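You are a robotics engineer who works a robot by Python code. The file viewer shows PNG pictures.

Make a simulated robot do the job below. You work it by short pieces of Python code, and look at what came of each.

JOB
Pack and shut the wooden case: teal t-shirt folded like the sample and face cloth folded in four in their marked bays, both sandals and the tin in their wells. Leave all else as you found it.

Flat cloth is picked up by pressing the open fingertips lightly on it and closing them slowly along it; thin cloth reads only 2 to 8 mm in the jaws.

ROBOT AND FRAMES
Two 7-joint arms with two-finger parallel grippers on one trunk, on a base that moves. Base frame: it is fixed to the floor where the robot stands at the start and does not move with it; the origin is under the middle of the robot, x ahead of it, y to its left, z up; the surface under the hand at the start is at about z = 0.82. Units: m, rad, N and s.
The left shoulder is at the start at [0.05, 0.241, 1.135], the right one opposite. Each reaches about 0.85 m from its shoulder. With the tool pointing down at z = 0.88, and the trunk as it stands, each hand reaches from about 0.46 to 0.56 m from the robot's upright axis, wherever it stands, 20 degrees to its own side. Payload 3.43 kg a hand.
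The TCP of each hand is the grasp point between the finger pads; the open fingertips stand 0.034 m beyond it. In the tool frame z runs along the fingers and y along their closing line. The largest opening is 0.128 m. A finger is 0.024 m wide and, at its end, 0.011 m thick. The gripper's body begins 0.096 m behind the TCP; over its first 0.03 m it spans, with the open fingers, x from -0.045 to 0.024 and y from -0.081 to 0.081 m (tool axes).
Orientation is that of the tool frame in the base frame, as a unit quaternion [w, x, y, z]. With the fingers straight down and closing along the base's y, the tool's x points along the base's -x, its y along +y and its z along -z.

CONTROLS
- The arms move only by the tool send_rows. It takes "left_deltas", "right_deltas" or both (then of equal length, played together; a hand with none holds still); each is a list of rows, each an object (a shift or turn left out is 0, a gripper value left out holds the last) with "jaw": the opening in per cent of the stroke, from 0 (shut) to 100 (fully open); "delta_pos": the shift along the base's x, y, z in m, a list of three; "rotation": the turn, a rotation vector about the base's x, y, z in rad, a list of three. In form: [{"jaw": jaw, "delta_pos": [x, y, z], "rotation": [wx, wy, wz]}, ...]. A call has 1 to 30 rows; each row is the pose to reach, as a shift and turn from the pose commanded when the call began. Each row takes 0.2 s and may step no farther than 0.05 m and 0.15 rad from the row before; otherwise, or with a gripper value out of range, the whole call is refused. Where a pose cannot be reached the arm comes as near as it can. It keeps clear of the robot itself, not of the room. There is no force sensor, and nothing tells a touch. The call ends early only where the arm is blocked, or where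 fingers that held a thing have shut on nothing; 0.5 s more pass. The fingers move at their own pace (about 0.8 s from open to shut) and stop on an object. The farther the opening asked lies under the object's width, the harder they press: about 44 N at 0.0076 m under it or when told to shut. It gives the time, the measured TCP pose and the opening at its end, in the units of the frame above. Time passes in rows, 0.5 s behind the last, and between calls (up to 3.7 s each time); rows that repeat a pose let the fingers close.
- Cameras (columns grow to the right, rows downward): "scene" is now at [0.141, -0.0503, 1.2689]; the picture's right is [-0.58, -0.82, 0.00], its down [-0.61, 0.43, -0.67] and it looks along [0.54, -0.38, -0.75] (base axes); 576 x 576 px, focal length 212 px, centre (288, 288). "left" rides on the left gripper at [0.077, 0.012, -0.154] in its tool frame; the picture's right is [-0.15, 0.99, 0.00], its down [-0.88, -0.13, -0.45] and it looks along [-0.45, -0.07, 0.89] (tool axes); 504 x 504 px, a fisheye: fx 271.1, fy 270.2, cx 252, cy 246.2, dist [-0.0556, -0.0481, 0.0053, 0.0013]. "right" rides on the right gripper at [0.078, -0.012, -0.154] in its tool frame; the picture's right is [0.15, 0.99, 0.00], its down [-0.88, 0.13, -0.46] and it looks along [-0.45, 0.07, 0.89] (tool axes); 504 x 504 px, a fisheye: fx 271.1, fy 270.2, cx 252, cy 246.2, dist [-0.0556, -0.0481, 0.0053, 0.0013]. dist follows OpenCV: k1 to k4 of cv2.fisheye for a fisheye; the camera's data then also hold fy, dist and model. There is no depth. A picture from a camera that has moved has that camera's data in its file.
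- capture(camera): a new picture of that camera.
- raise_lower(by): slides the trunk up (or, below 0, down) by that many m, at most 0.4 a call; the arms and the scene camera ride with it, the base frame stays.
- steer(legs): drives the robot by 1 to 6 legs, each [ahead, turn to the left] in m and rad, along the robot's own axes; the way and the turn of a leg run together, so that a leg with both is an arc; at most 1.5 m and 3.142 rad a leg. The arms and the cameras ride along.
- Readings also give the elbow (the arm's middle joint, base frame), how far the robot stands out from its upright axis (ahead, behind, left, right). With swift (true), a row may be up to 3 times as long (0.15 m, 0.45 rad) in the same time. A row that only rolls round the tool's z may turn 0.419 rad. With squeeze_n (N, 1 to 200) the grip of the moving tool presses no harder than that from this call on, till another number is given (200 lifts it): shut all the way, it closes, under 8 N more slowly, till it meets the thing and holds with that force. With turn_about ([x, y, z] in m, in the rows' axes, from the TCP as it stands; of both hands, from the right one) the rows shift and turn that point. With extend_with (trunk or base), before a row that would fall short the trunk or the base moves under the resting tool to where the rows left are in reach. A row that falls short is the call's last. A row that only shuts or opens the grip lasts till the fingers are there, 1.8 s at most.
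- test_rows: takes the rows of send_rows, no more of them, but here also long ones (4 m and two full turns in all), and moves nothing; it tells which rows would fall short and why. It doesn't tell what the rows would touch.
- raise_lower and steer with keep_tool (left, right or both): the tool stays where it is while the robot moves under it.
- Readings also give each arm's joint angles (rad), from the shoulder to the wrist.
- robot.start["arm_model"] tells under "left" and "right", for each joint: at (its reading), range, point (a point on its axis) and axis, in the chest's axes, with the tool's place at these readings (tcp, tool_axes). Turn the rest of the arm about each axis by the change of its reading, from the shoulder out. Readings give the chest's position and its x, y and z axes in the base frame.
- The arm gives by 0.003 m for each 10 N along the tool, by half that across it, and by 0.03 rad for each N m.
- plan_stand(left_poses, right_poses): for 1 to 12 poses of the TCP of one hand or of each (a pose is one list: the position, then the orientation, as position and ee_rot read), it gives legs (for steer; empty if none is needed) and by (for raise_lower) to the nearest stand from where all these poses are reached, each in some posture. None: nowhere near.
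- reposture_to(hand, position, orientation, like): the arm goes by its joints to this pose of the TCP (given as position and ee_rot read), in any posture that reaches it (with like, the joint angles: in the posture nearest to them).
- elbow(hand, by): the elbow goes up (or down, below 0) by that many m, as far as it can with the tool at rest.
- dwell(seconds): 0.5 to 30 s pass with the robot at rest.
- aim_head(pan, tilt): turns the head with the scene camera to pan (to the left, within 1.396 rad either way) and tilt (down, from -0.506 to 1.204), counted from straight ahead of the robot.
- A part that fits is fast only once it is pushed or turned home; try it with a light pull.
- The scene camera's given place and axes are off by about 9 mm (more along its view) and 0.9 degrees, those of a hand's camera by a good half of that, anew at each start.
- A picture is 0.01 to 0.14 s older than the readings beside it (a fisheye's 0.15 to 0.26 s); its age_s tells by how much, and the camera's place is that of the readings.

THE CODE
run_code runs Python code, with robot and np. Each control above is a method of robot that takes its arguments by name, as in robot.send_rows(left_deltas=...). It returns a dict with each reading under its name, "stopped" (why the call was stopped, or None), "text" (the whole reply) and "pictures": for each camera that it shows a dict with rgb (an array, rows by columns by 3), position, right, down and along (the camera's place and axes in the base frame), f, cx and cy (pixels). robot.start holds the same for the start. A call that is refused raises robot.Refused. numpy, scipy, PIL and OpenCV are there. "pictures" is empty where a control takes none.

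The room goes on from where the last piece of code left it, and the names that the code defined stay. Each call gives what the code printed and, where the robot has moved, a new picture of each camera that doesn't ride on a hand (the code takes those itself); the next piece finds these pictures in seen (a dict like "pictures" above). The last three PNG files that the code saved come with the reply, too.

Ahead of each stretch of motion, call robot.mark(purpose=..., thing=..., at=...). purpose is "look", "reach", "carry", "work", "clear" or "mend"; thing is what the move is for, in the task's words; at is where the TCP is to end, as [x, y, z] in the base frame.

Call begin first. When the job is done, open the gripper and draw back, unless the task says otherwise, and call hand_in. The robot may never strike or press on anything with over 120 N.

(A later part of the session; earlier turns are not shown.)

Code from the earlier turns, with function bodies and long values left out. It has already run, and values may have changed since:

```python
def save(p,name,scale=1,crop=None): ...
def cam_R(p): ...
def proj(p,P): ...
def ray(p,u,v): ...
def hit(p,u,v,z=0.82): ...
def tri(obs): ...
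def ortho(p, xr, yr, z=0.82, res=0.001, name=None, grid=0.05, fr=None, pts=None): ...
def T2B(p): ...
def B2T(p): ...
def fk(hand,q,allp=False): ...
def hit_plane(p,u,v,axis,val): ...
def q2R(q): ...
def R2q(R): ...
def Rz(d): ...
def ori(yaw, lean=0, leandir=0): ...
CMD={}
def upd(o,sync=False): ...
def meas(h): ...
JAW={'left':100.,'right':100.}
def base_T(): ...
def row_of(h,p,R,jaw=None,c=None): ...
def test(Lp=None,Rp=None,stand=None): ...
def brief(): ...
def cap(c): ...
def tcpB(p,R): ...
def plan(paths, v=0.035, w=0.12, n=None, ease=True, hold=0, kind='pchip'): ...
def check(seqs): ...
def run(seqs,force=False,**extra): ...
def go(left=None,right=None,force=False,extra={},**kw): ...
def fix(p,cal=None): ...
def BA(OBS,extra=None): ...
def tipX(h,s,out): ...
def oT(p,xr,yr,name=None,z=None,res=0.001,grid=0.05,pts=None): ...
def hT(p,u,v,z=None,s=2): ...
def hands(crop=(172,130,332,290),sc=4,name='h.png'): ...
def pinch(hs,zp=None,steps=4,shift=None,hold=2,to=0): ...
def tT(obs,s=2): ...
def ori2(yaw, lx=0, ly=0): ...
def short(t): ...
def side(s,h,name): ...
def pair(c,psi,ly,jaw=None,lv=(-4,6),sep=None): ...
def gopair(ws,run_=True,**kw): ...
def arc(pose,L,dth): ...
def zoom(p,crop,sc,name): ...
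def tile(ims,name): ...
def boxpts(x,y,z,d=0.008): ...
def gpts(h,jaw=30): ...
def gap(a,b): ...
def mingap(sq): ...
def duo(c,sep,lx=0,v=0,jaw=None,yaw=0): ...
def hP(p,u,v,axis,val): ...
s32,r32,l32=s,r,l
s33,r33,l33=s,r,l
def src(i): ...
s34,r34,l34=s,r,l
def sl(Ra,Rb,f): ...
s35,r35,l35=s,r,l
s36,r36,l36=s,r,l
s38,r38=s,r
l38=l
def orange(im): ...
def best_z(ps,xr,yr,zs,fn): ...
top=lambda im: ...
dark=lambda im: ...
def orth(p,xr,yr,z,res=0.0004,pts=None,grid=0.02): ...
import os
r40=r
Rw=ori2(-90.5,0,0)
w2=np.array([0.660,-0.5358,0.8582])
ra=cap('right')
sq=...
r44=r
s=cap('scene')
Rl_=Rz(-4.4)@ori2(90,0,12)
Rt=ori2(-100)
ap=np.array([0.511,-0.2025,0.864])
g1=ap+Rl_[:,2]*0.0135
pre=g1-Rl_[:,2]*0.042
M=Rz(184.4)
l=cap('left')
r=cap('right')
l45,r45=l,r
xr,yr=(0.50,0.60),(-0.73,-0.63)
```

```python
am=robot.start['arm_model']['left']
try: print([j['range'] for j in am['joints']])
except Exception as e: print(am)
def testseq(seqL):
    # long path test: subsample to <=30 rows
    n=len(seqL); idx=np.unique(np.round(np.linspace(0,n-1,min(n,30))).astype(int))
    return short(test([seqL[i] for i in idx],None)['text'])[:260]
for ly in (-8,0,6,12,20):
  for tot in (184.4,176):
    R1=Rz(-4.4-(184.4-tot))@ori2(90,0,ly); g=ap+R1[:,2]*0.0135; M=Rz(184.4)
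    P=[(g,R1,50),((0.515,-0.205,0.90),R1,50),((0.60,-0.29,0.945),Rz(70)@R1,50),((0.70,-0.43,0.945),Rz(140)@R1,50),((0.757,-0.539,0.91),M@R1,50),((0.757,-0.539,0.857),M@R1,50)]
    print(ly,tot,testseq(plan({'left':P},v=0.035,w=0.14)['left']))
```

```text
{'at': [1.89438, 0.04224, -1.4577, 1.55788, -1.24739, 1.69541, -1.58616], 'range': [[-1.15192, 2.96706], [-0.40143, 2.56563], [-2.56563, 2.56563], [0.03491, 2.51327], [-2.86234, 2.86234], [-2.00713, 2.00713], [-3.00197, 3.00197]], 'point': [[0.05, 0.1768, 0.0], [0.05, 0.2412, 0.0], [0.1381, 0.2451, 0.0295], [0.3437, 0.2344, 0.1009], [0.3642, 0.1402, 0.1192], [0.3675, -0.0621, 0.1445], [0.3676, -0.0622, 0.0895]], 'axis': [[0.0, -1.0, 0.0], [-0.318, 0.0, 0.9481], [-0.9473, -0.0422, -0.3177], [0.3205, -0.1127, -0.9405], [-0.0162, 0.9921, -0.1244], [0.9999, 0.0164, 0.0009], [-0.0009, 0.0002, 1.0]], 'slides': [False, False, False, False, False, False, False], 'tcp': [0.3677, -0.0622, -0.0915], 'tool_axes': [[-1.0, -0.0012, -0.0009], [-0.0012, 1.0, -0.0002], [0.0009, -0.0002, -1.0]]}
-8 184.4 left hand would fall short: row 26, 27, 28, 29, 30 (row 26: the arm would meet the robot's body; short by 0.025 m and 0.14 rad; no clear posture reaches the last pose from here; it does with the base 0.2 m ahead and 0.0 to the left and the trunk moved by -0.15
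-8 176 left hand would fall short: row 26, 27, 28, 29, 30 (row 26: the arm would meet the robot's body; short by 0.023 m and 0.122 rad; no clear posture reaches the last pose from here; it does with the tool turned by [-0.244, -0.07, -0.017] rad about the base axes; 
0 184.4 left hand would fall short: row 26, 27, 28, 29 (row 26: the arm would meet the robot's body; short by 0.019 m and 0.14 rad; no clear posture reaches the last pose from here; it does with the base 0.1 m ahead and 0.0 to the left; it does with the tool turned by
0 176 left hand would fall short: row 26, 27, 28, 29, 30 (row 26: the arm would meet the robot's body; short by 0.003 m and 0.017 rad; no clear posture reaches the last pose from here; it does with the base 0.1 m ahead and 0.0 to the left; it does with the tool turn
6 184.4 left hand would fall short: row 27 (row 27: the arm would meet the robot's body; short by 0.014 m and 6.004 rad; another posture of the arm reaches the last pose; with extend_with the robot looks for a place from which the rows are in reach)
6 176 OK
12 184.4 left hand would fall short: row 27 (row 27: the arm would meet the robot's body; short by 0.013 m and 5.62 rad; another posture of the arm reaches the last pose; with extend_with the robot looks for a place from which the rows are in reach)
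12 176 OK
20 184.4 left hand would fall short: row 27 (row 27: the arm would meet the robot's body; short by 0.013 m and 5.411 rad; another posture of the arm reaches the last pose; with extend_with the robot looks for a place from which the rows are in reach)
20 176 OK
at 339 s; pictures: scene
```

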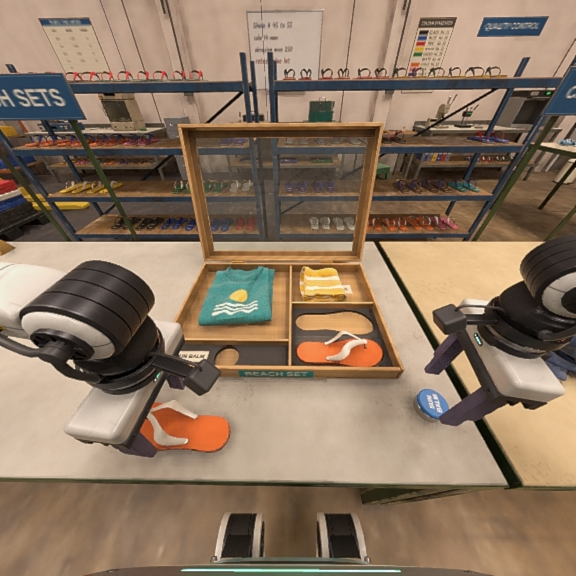

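```python
def unwrap(rows):
    prev=np.zeros(3)
    for q in rows:
        v=np.array(q['rotation']); n=np.linalg.norm(v)
        if n>1e-6:
            alt=v*(n-2*np.pi)/n
            if np.linalg.norm(alt-prev)<np.linalg.norm(v-prev): v=alt
        q['rotation']=[float(a) for a in v]; prev=v
    return rows
def testseq(seqL):
    n=len(seqL); idx=np.unique(np.round(np.linspace(0,n-1,min(n,30))).astype(int))
    return short(robot.test_rows(left_deltas=unwrap([row_of('left',*seqL[i][:2]) for i in idx]))['text'])[:260]
for ly in (6,12,20):
    R1=Rz(-4.4)@ori2(90,0,ly); g=ap+R1[:,2]*0.0135; M=Rz(184.4)
    P=[(g,R1,50),((0.515,-0.205,0.90),R1,50),((0.60,-0.29,0.945),Rz(70)@R1,50),((0.70,-0.43,0.945),Rz(140)@R1,50),((0.757,-0.539,0.91),M@R1,50),((0.757,-0.539,0.857),Rz(2)@M@R1,50)]
    print(ly,testseq(plan({'left':P},v=0.035,w=0.14)['left']))
```

```text
6 OK
12 OK
20 OK
at 339 s; pictures: scene
```

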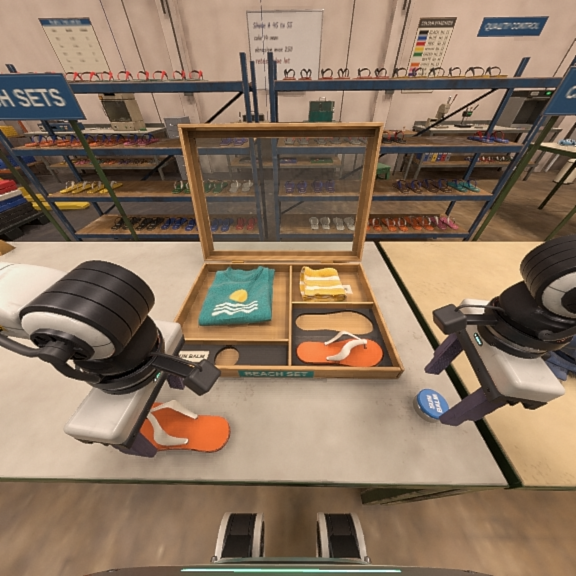

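```python
def check(seqs):
    kw={}
    for h,s_ in seqs.items():
        k=int(np.ceil(len(s_)/29)); ss=s_[::-1][::k][::-1]
        kw[h+'_deltas']=unwrap([row_of(h,p,R) for p,R,j in ss])
    return robot.test_rows(**kw)['text']
def run(seqs,force=False,**extra):
    if not force:
        c=check(seqs)
        if 'every row is in reach' not in c or 'short' in c:
            print('NOT RUN:',c); return None
    N=len(next(iter(seqs.values())))
    for i in range(0,N,30):
        kw={h+'_deltas':unwrap([row_of(h,p,R,j) for p,R,j in s_[i:i+30]]) for h,s_ in seqs.items()}
        o=robot.send_rows(**kw,**extra); upd(o)
        for h,s_ in seqs.items():
            q=s_[i:i+30][-1]; CMD[h]=(q[0],q[1]); JAW[h]=q[2]
        if o['stopped']:
            print('STOPPED',o['text'])
            for h in seqs: CMD[h]=meas(h)
            return o
    return o
ap=np.array([0.510,-0.2028,0.864]); g1=ap+Rl_[:,2]*0.0135
robot.mark(purpose="reach", thing="sandal", at=list(map(float,tcpB(g1,Rl_))))
o=go(left=[(g1-Rl_[:,2]*0.018,Rl_,62),(g1,Rl_,58)],v=0.016,extra={'squeeze_n':15})
l46=cap('left')
o=run({'left':[(g1,Rl_,36)]},force=True,squeeze_n=15); brief()
l47=cap('left')
tile([zoom(l46,(170,80,330,320),4,None),zoom(l47,(170,80,330,320),4,None)],'h.png')
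xr,yr=(0.45,0.57),(-0.33,-0.09)
tile([orth(l46,xr,yr,0.831,res=0.0003),orth(l47,xr,yr,0.831,res=0.0003)],'a.png')
tile([orth(r44,(0.69,0.81),(-0.65,-0.41),0.836,res=0.0003),orth(r38,(0.69,0.81),(-0.65,-0.41),0.836,res=0.0003)],'b.png'); os.remove('t.png')
```

```text
t 342.3 base [ 0.231 -0.418  0.39 ] chest z 1.1349 out [0.38, 0.28, 0.52, 0.59] stopped None
left tip [ 0.5098 -0.2001  0.851 ] err [-0.4 -0.1  0.2] dir [ 0.01  0.21 -0.98] w 0.0449 q [1.74, 0.824, -1.831, 2.461, -1.606, 1.604, -0.03] elb [0.5  0.04 1.17]
right tip [ 0.5492 -0.6785  0.8851] err [0.2 0.5 0.1] dir [-0. -0. -1.] w 0.074 q [1.78, 1.227, -1.717, 2.363, -1.484, 1.559, -0.26] elb [ 0.41 -0.94  1.16]
at 342 s; pictures: scene, h.png, a.png, b.png
```

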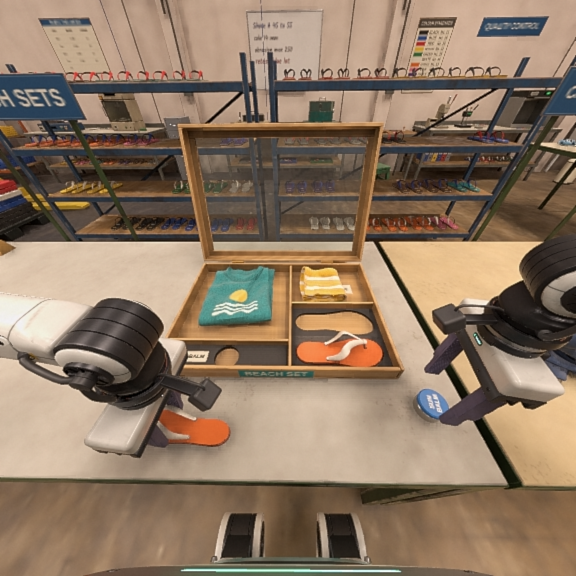

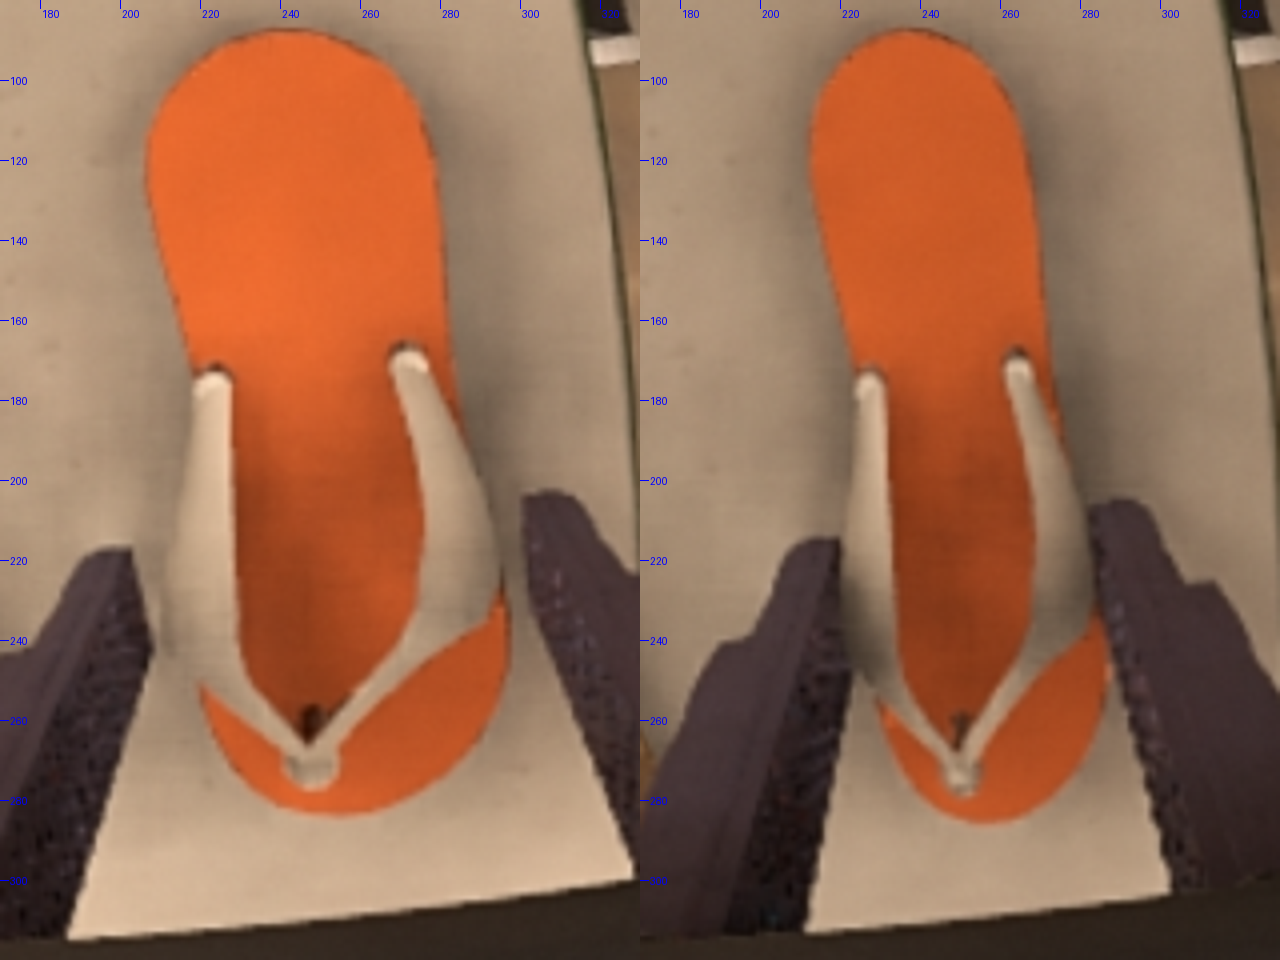

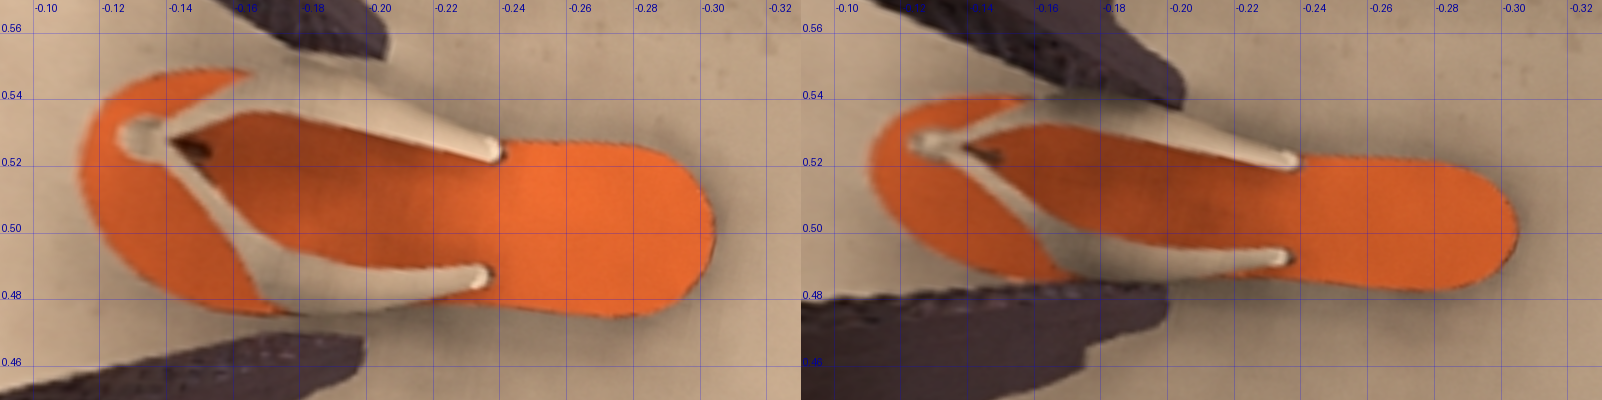

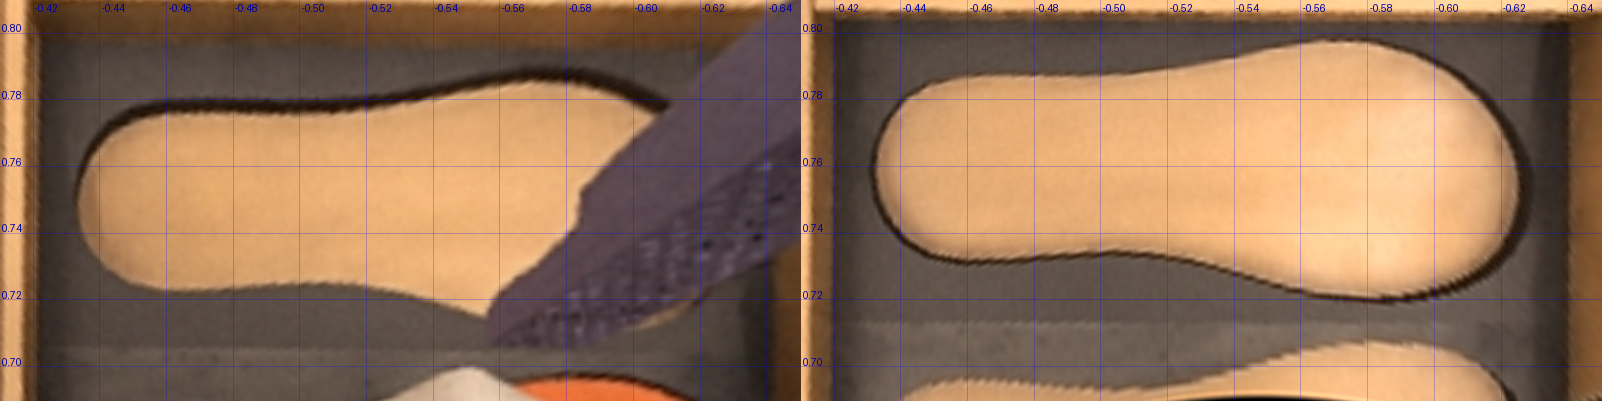

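```python
M=Rz(184.8); Rw1=M@Rl_; w1=np.array([0.7535,-0.5393,0.8583])
P=[((0.512,-0.203,0.895),Rz(4)@Rl_,36),((0.59,-0.275,0.94),Rz(62)@Rl_,36),((0.69,-0.42,0.945),Rz(135)@Rl_,36),((0.748,-0.53,0.915),Rz(181)@Rl_,36),(w1+[0,0,0.018],Rw1,36)]
sq=plan({'left':P},v=[0.02,0.035,0.035,0.035,0.016],w=0.135); print(len(sq['left']),mingap(sq))
if mingap(sq)>0.03:
    robot.mark(purpose="carry", thing="sandal", at=list(map(float,tcpB(w1,Rw1))))
    o=run(sq); brief()
l=cap('left'); l48=l
tile([zoom(l47,(170,70,330,320),4,None),zoom(l,(170,70,330,320),4,None)],'h.png')
xr,yr=(0.69,0.81),(-0.65,-0.41)
tile([orth(l,xr,yr,0.836,res=0.0003),orth(l,xr,yr,0.856,res=0.0003)],'a.png'); os.remove('t.png')
```

```text
30 0.10566434705501322
t 348.7 base [ 0.231 -0.418  0.39 ] chest z 1.1352 out [0.59, 0.28, 0.3, 0.59] stopped None
left tip [ 0.7533 -0.539   0.8759] err [-0.2  0.3 -0.4] dir [-0.   -0.2  -0.98] w 0.045 q [1.778, -0.175, -1.957, 0.909, -1.023, 1.208, 2.536] elb [ 0.58 -0.25  1.19]
right tip [ 0.5492 -0.6785  0.8851] err [0.2 0.5 0.1] dir [-0. -0. -1.] w 0.074 q [1.78, 1.227, -1.719, 2.363, -1.485, 1.559, -0.26] elb [ 0.41 -0.94  1.16]
at 349 s; pictures: scene, h.png, a.png
```

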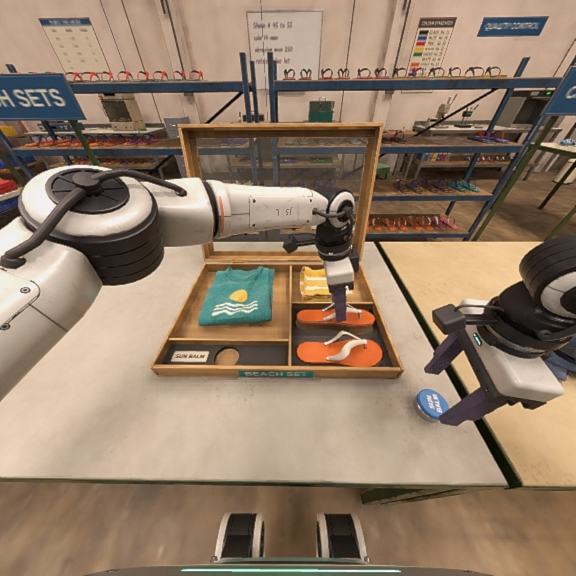

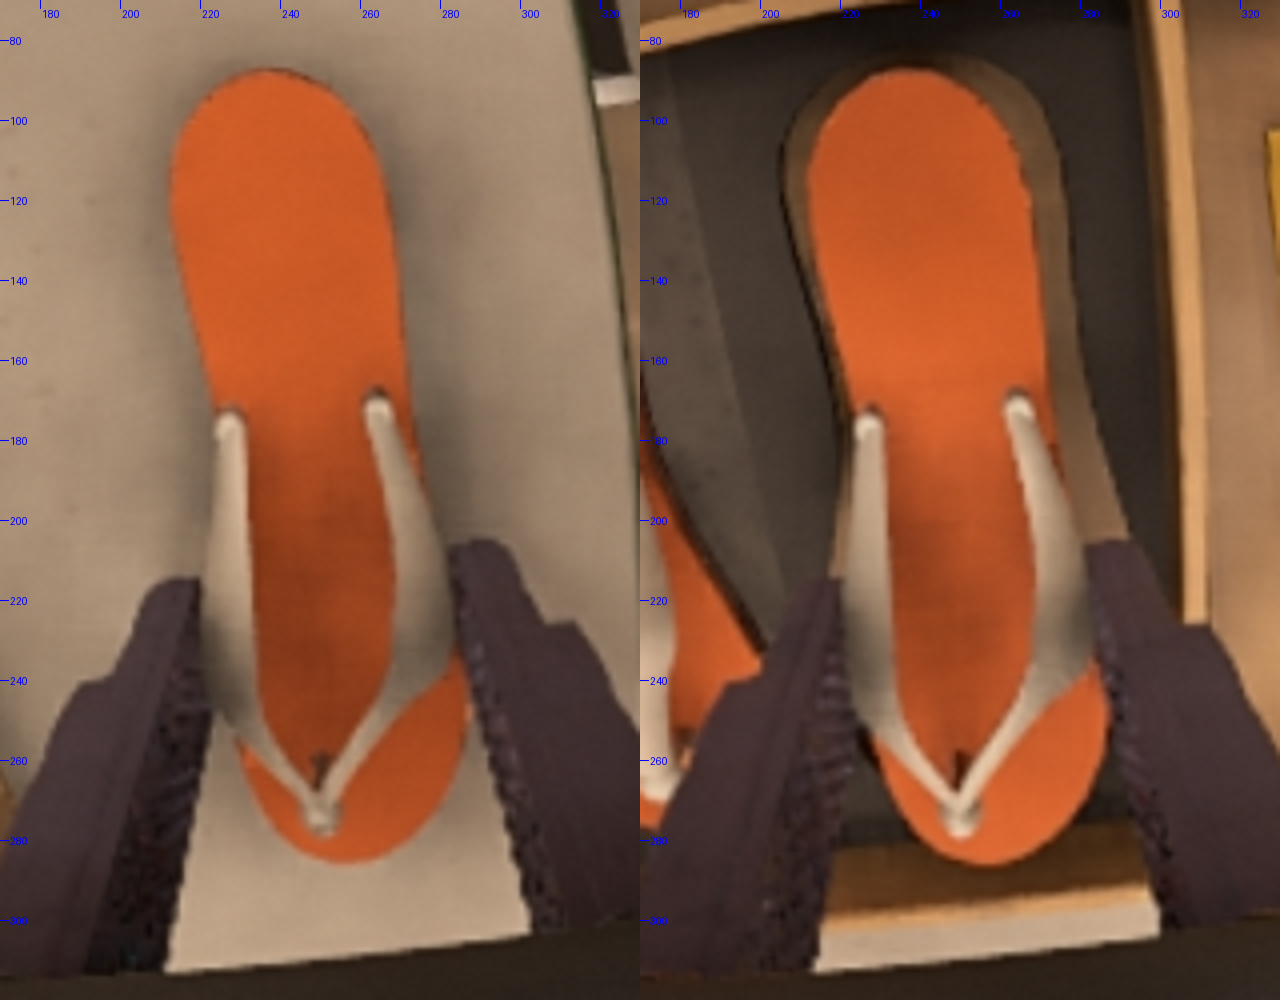

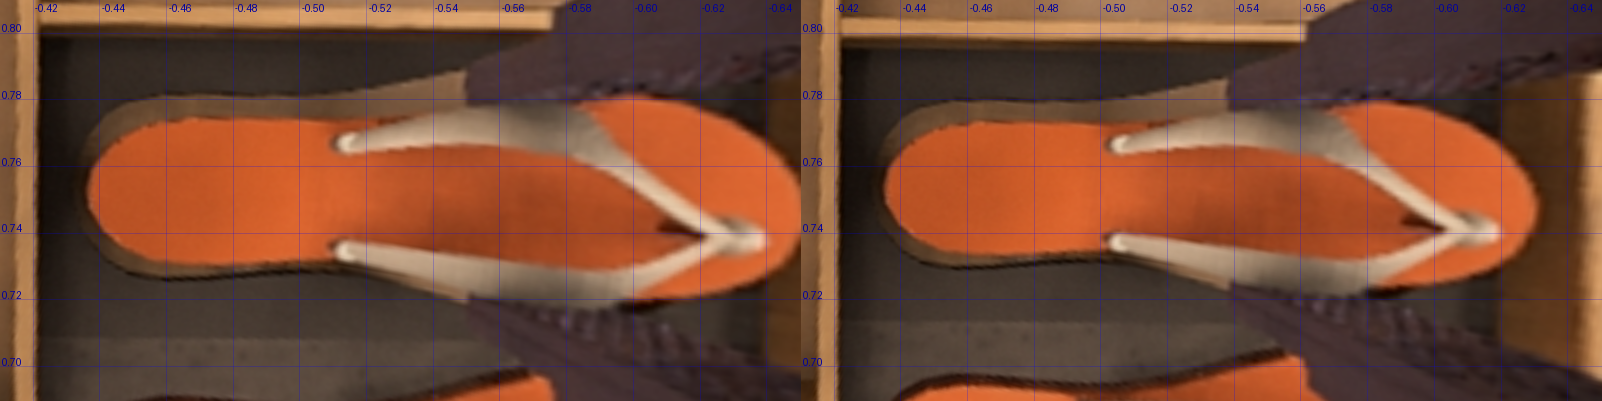

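```python
Rw1=Rz(0.6)@Rw1; w1=np.array([0.7544,-0.5392,0.8580])
robot.mark(purpose="carry", thing="sandal", at=list(map(float,tcpB(w1,Rw1))))
o=go(left=[(w1+[0,0,0.008],Rw1,36),(w1,Rw1,36)],v=0.006); brief()
la=cap('left')
robot.mark(purpose="clear", thing="sandal", at=list(map(float,tcpB(w1+[0,0,0.05],Rw1))))
d=-Rw1[:,2]
sq=[(w1,Rw1,45),(w1+d*0.001,Rw1,53),(w1+d*0.006,Rw1,55),(w1+d*0.02,Rw1,56),(w1+d*0.038+[0,0.003,0],Rw1,56),(w1+d*0.05+[0,0.01,0],Rw1,56)]
o=run({'left':sq}); brief()
l=cap('left'); l49=l; s=cap('scene')
tile([zoom(la,(170,70,330,320),4,None),zoom(l,(170,70,330,320),4,None)],'h.png')
xr,yr=(0.60,0.81),(-0.65,-0.41)
tile([orth(l,xr,yr,0.837,res=0.0003),orth(s,xr,yr,0.837,res=0.0003)],'a.png'); os.remove('t.png')
```

```text
t 350.0 base [ 0.231 -0.418  0.39 ] chest z 1.1352 out [0.59, 0.28, 0.3, 0.59] stopped None
left tip [ 0.7549 -0.5386  0.8578] err [ 0.5  0.6 -0.2] dir [ 0.   -0.2  -0.98] w 0.045 q [1.745, -0.18, -1.974, 0.902, -1.037, 1.18, 2.539] elb [ 0.58 -0.25  1.18]
right tip [ 0.5492 -0.6785  0.8851] err [0.2 0.5 0.1] dir [-0. -0. -1.] w 0.074 q [1.78, 1.227, -1.719, 2.363, -1.485, 1.559, -0.26] elb [ 0.41 -0.94  1.16]
t 352.1 base [ 0.231 -0.418  0.39 ] chest z 1.1352 out [0.59, 0.28, 0.3, 0.59] stopped None
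left tip [ 0.7546 -0.5183  0.9071] err [0.4 0.5 0.2] dir [ 0.   -0.21 -0.98] w 0.072 q [1.845, -0.101, -1.936, 0.99, -1.009, 1.236, 2.56] elb [ 0.58 -0.22  1.21]
right tip [ 0.5492 -0.6786  0.8851] err [0.2 0.4 0.1] dir [-0. -0. -1.] w 0.074 q [1.78, 1.227, -1.719, 2.363, -1.485, 1.559, -0.26] elb [ 0.41 -0.94  1.16]
at 352 s; pictures: scene, h.png, a.png
```

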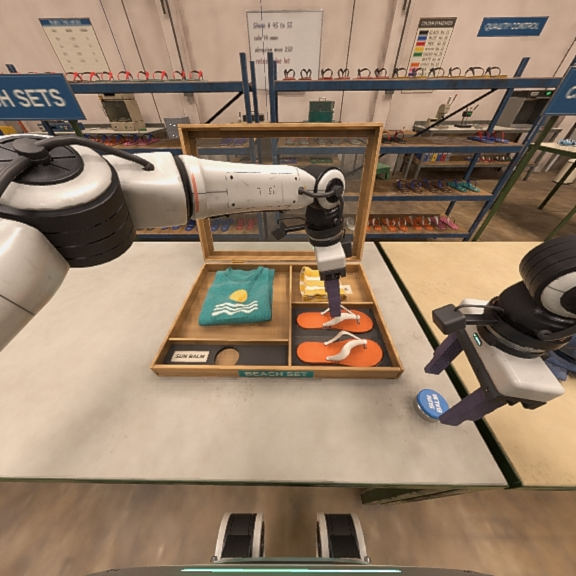

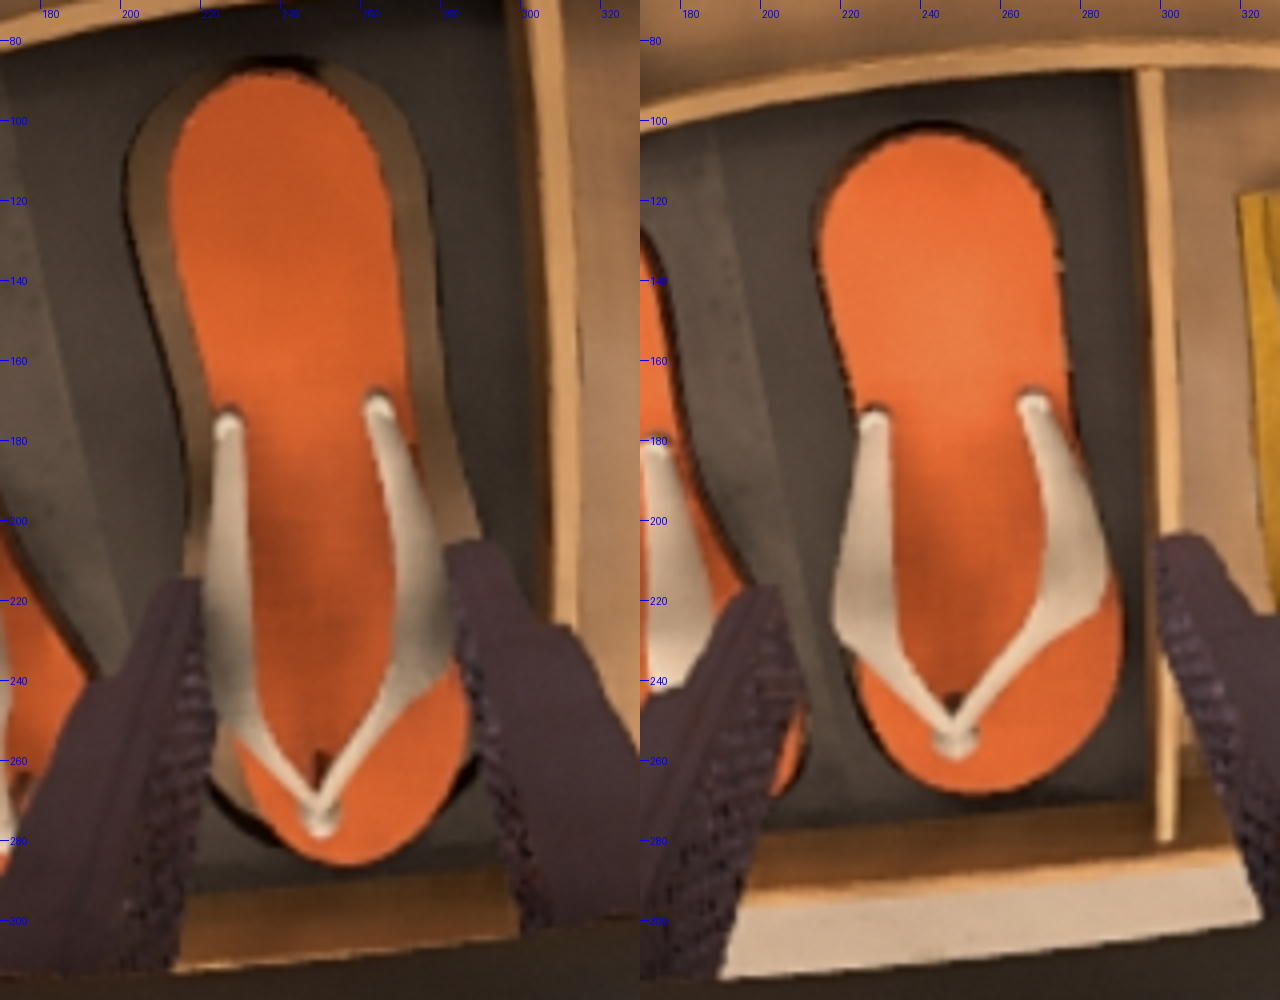

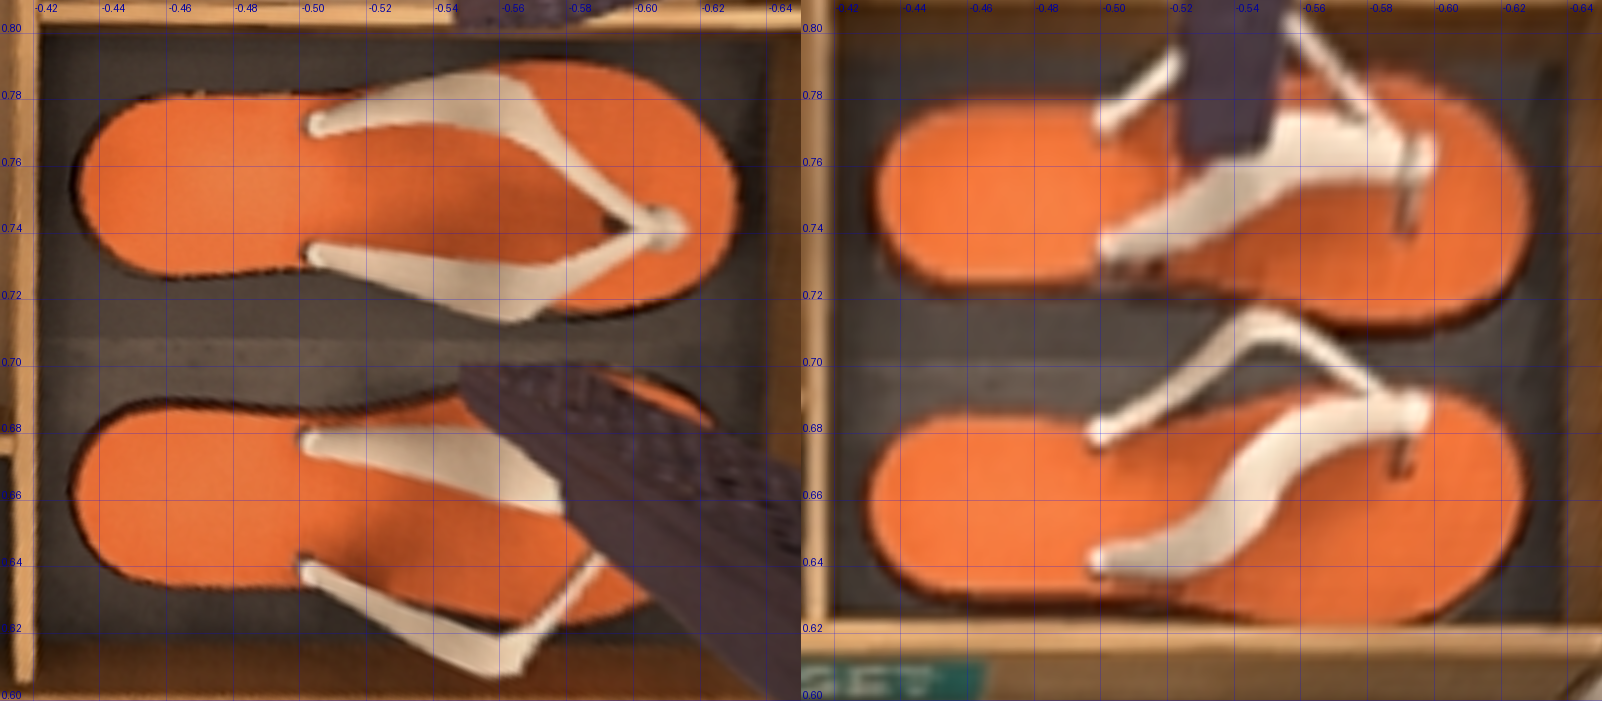

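```python
s49=s
def TP(p,X):
    return proj(fix(p),T2B(np.array(X,float)))
# points read off the ortho views (z=0.837) back into pixels
for n,a,b in [('S1 knob',(0.741,-0.6095),(0.7625,-0.5935)),('S1 far end',(0.7725,-0.505),(0.7745,-0.5015)),('S1 near end',(0.7335,-0.5045),(0.736,-0.5015)),('S2 far end',(0.677,-0.503),(0.680,-0.4995)),('S2 near end',(0.638,-0.5025),(0.642,-0.499)),('S1 toe',(0.752,-0.6315),(0.750,-0.629)),('S1 heel',(0.754,-0.4338),(0.751,-0.4325)),('S2 heel',(0.661,-0.4325),(0.659,-0.4305))]:
    ua=TP(l49,(*a,0.837)); ub=TP(s49,(*b,0.837))
    print(n,tT([(l49,*ua),(s49,*ub)],s=1))
print('S2 knob',tT([(r44,*TP(r44,(0.6725,-0.599,0.837))),(s49,*TP(s49,(0.686,-0.5925,0.837)))],s=1))
print('S2 knob on table',tT([(r40,*TP(r40,(0.542,-0.551,0.83))),(s38,*TP(s38,(0.548,-0.543,0.83)))],s=1))
print('S1 knob on table',tT([(l45,*TP(l45,(0.529,-0.133,0.83))),(s38,145.3,413)],s=1))
```

```text
S1 knob (array([ 0.7426, -0.5851,  0.8628]), [(-0.9, -1.7), (0.6, -0.5)])
S1 far end (array([ 0.772 , -0.502 ,  0.8408]), [(-0.5, -1.3), (0.4, -0.2)])
S1 near end (array([ 0.7337, -0.5019,  0.8406]), [(-0.4, -1.0), (0.4, -0.2)])
S2 far end (array([ 0.6781, -0.5001,  0.8407]), [(-0.4, -1.2), (0.5, -0.2)])
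S2 near end (array([ 0.6401, -0.4995,  0.8412]), [(-0.4, -1.1), (0.5, -0.2)])
S1 toe (array([ 0.7516, -0.6305,  0.8364]), [(-0.5, -0.9), (0.3, -0.3)])
S1 heel (array([ 0.7538, -0.4334,  0.8338]), [(-0.2, -0.8), (0.3, -0.1)])
S2 heel (array([ 0.6602, -0.4316,  0.8352]), [(-0.3, -1.0), (0.5, -0.1)])
S2 knob (array([ 0.6692, -0.5836,  0.8634]), [(-0.1, -1.7), (0.7, -0.3)])
S2 knob on table (array([ 0.5387, -0.5354,  0.8578]), [(-0.2, -0.3), (0.1, -0.2)])
S1 knob on table (array([ 0.5244, -0.1548,  0.8559]), [(0.4, -0.7), (-0.2, -0.4)])
at 352 s; pictures: none, as the robot has not moved
```

```python
tile([zoom(s35,(330,105,390,165),8,None),zoom(s35,(490,105,550,165),8,None)],'a.png')
tile([zoom(s38,(165,110,225,170),8,None),zoom(s38,(340,110,400,170),8,None)],'b.png')
tile([zoom(s35,(325,215,385,275),8,None),zoom(s38,(180,225,240,285),8,None),zoom(r34,(370,250,450,330),6,None)],'c.png')
```

```text
at 352 s; pictures: a.png, b.png, c.png
```

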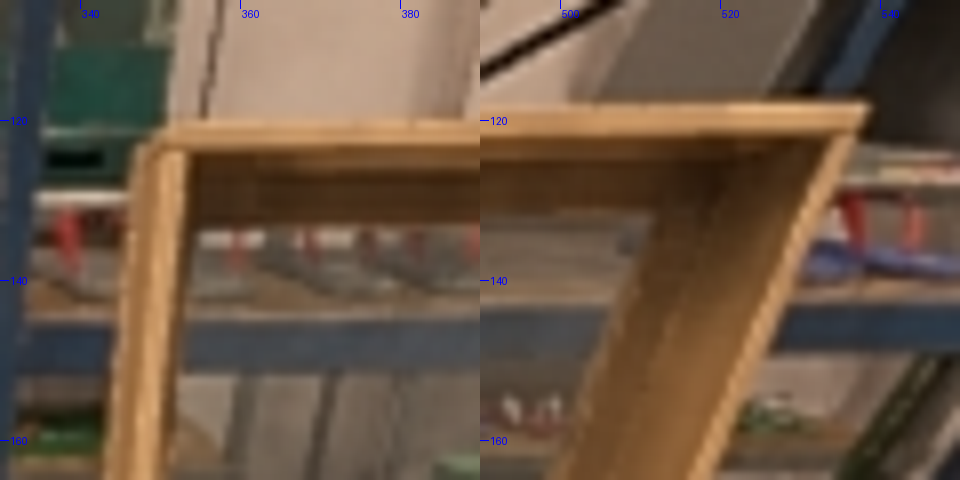

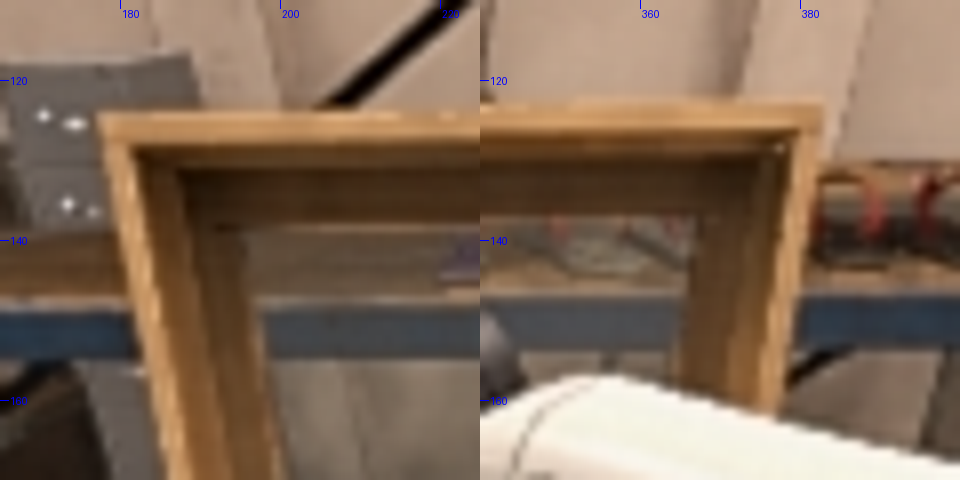

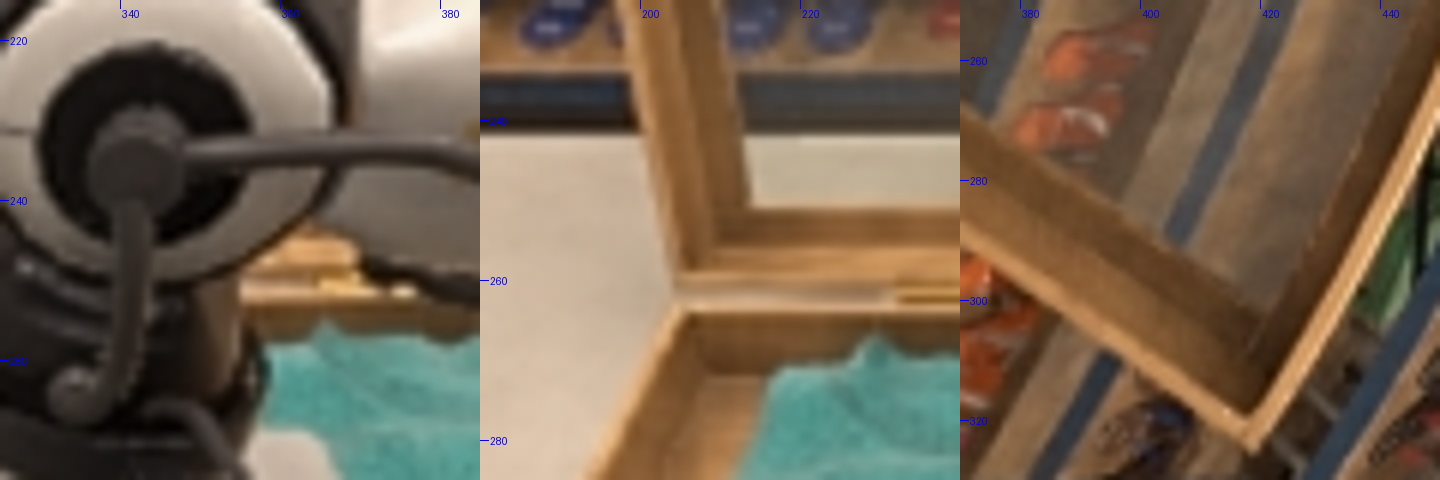

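```python
print('rim out TL',tT([(s35,350.3,120.6),(s38,177.2,124.1)],s=1))
print('rim in TL',tT([(s35,353.6,124),(s38,181.5,128.3)],s=1))
print('rim out TR',tT([(s35,539,117.7),(s38,383,123),(r34,419,325.5)],s=1))
print('rim in TR',tT([(s35,535,121.7),(s38,379,126.3),(r34,418.5,318.5)],s=1))
print('back in TR',tT([(s35,523,125),(s38,374,129.5)],s=1))
print('back out TL',hP(s35,346.6,123.5,1,-0.122), 'back in TL',hP(s38,187.5,131.2,1,-0.131))
print('glass corner TL',hP(s38,195.3,138.3,1,-0.155))
print('l34 TL',tT([(s35,350.3,120.6),(s38,177.2,124.1)],s=1), TP(l34,(1.09,-0.647,1.21)))
tile([zoom(l34,(50,35,130,115),7,None),zoom(l34,(110,100,190,180),7,None),zoom(l34,(50,280,130,360),7,None)],'a.png')
tile([zoom(r34,(310,20,390,100),7,None),zoom(r34,(270,200,350,280),7,None)],'b.png')
tile([zoom(r38,(330,230,430,330),6,None),zoom(r33,(175,140,255,220),7,None)],'c.png')
```

```text
rim out TL (array([ 1.0877, -0.1214,  1.2225]), [(0.1, -0.5), (0.1, 0.6)])
rim in TL (array([ 1.0838, -0.1312,  1.2145]), [(0.0, -0.3), (0.1, 0.3)])
rim out TR (array([ 1.0824, -0.6528,  1.2214]), [(-0.3, 0.0), (-0.0, -0.3), (-0.5, 0.2)])
rim in TR (array([ 1.0754, -0.6406,  1.214 ]), [(-0.5, -0.4), (-0.8, 0.4), (-0.9, 1.2)])
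back in TR (array([ 1.1052, -0.6408,  1.2044]), [(0.2, -0.4), (-0.1, 0.5)])
back out TL [ 1.1289 -0.122   1.2117] back in TL [ 1.1192 -0.131   1.2054]
glass corner TL [ 1.0997 -0.155   1.1914]
l34 TL (array([ 1.0877, -0.1214,  1.2225]), [(0.1, -0.5), (0.1, 0.6)]) [81.50777337 58.3860501 ]
at 352 s; pictures: a.png, b.png, c.png
```

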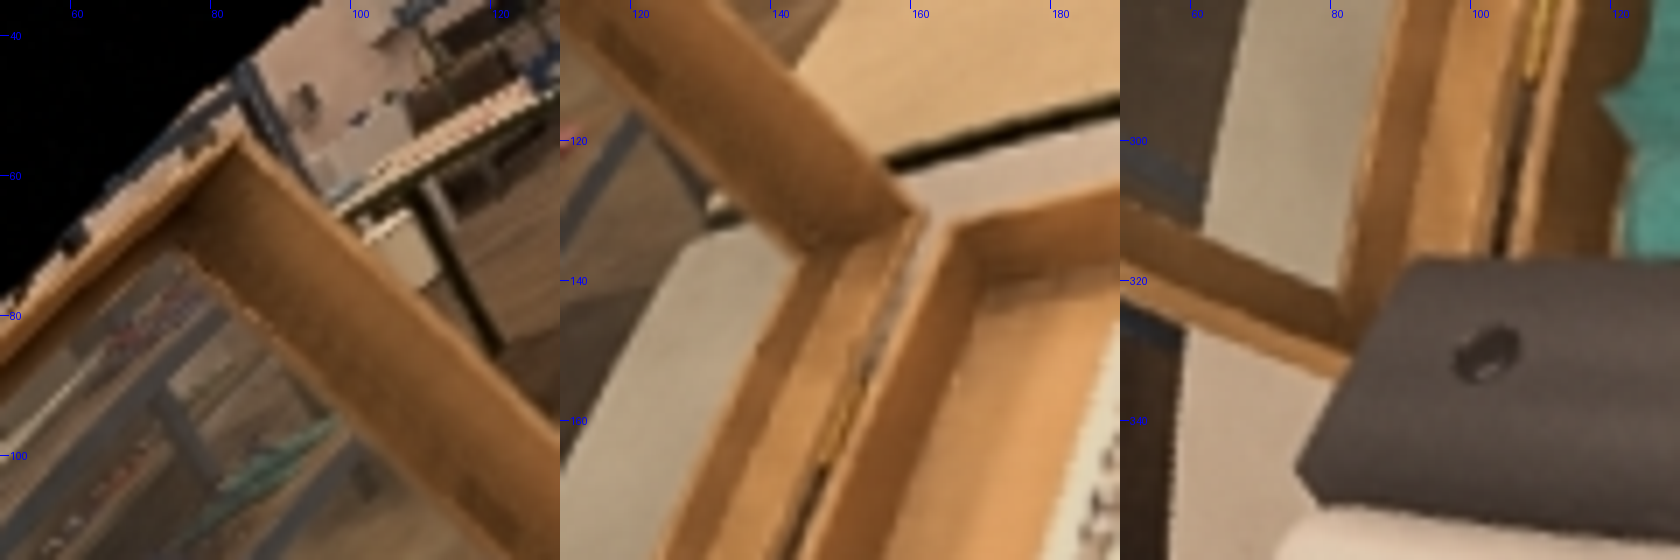

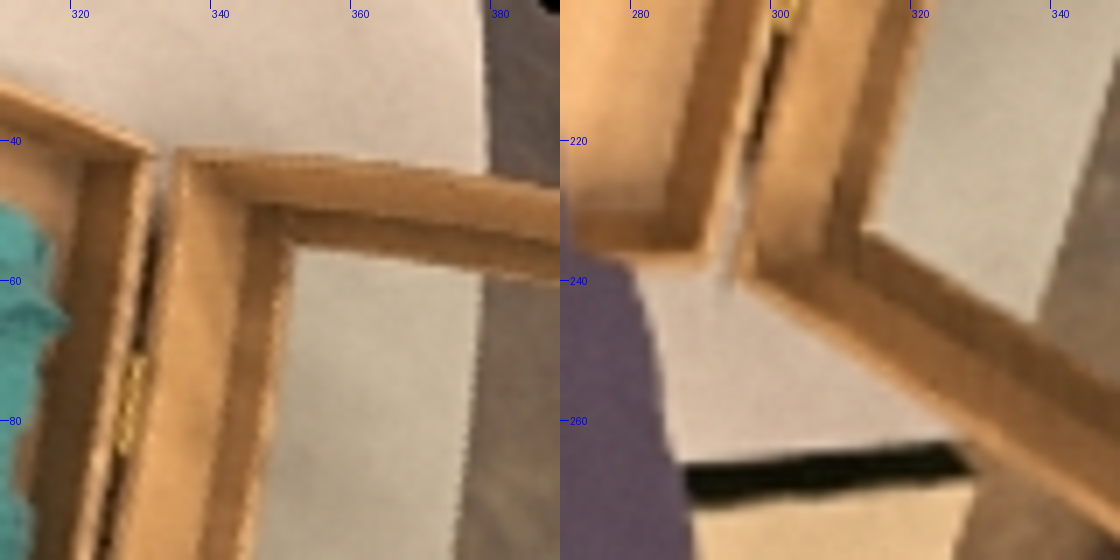

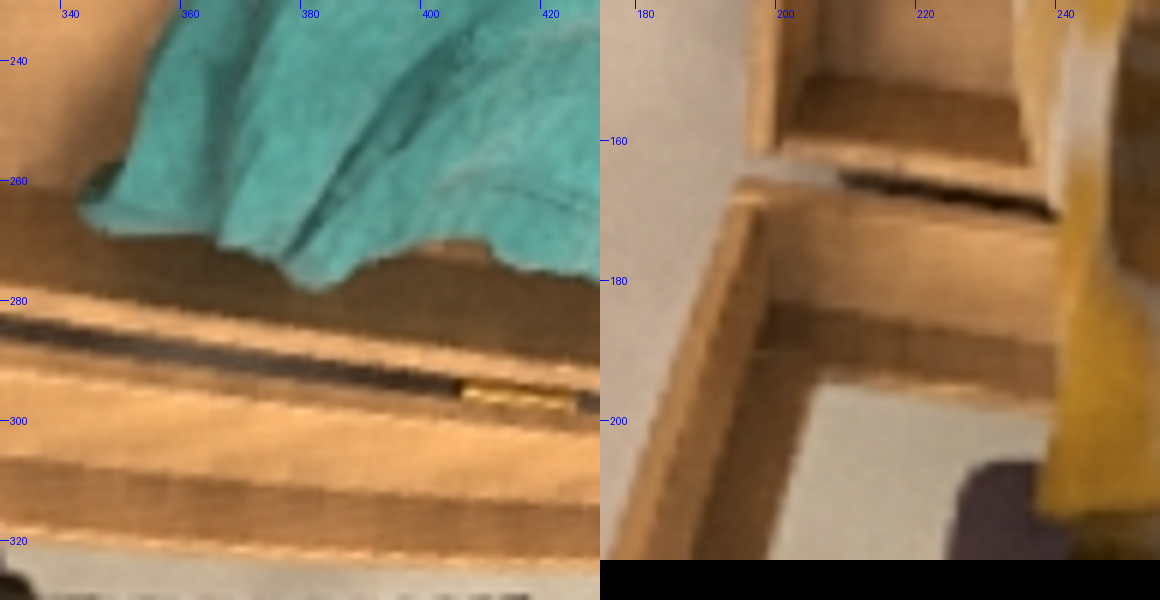

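```python
print('hinge L right end',tT([(r34,327.7,84.5),(r38,407,295),(l34,108.5,291.5)],s=1))
print('hinge R left end',tT([(l34,147.3,166.5),(s38,320.5,261.3),(r32,270,268)],s=1))
print('case back R',tT([(r34,290.5,238),(r33,195.5,161.5),(l34,166.5,131),(s38,360.5,263.3)],s=1))
print('lid back R',tT([(r34,295,239.5),(r33,194,165.5),(l34,162.5,130.5),(s38,360.5,260.5)],s=1))
print('case back L',tT([(r34,332,42),(s38,204.3,263)],s=1))
tile([zoom(l38,(195,220,255,280),9,None),zoom(l33,(205,200,265,260),9,None),zoom(s38,(135,350,195,410),9,None)],'a.png')
```

```text
hinge L right end (array([ 1.0128, -0.2364,  0.8319]), [(1.7, -3.5), (-2.9, -0.8), (1.6, -2.9)])
hinge R left end (array([ 0.9802, -0.5158,  0.8654]), [(0.8, 0.4), (0.1, -0.2), (-0.2, 1.3)])
case back R (array([ 0.9764, -0.6488,  0.8612]), [(-0.0, 1.7), (1.7, -2.0), (-0.6, 1.0), (0.2, -0.7)])
lid back R (array([ 0.9855, -0.6501,  0.8657]), [(-0.6, 1.3), (1.6, -0.0), (-0.1, 0.8), (0.2, -0.5)])
case back L (array([ 0.9896, -0.1213,  0.8525]), [(0.0, -0.6), (0.6, 0.0)])
at 352 s; pictures: a.png
```

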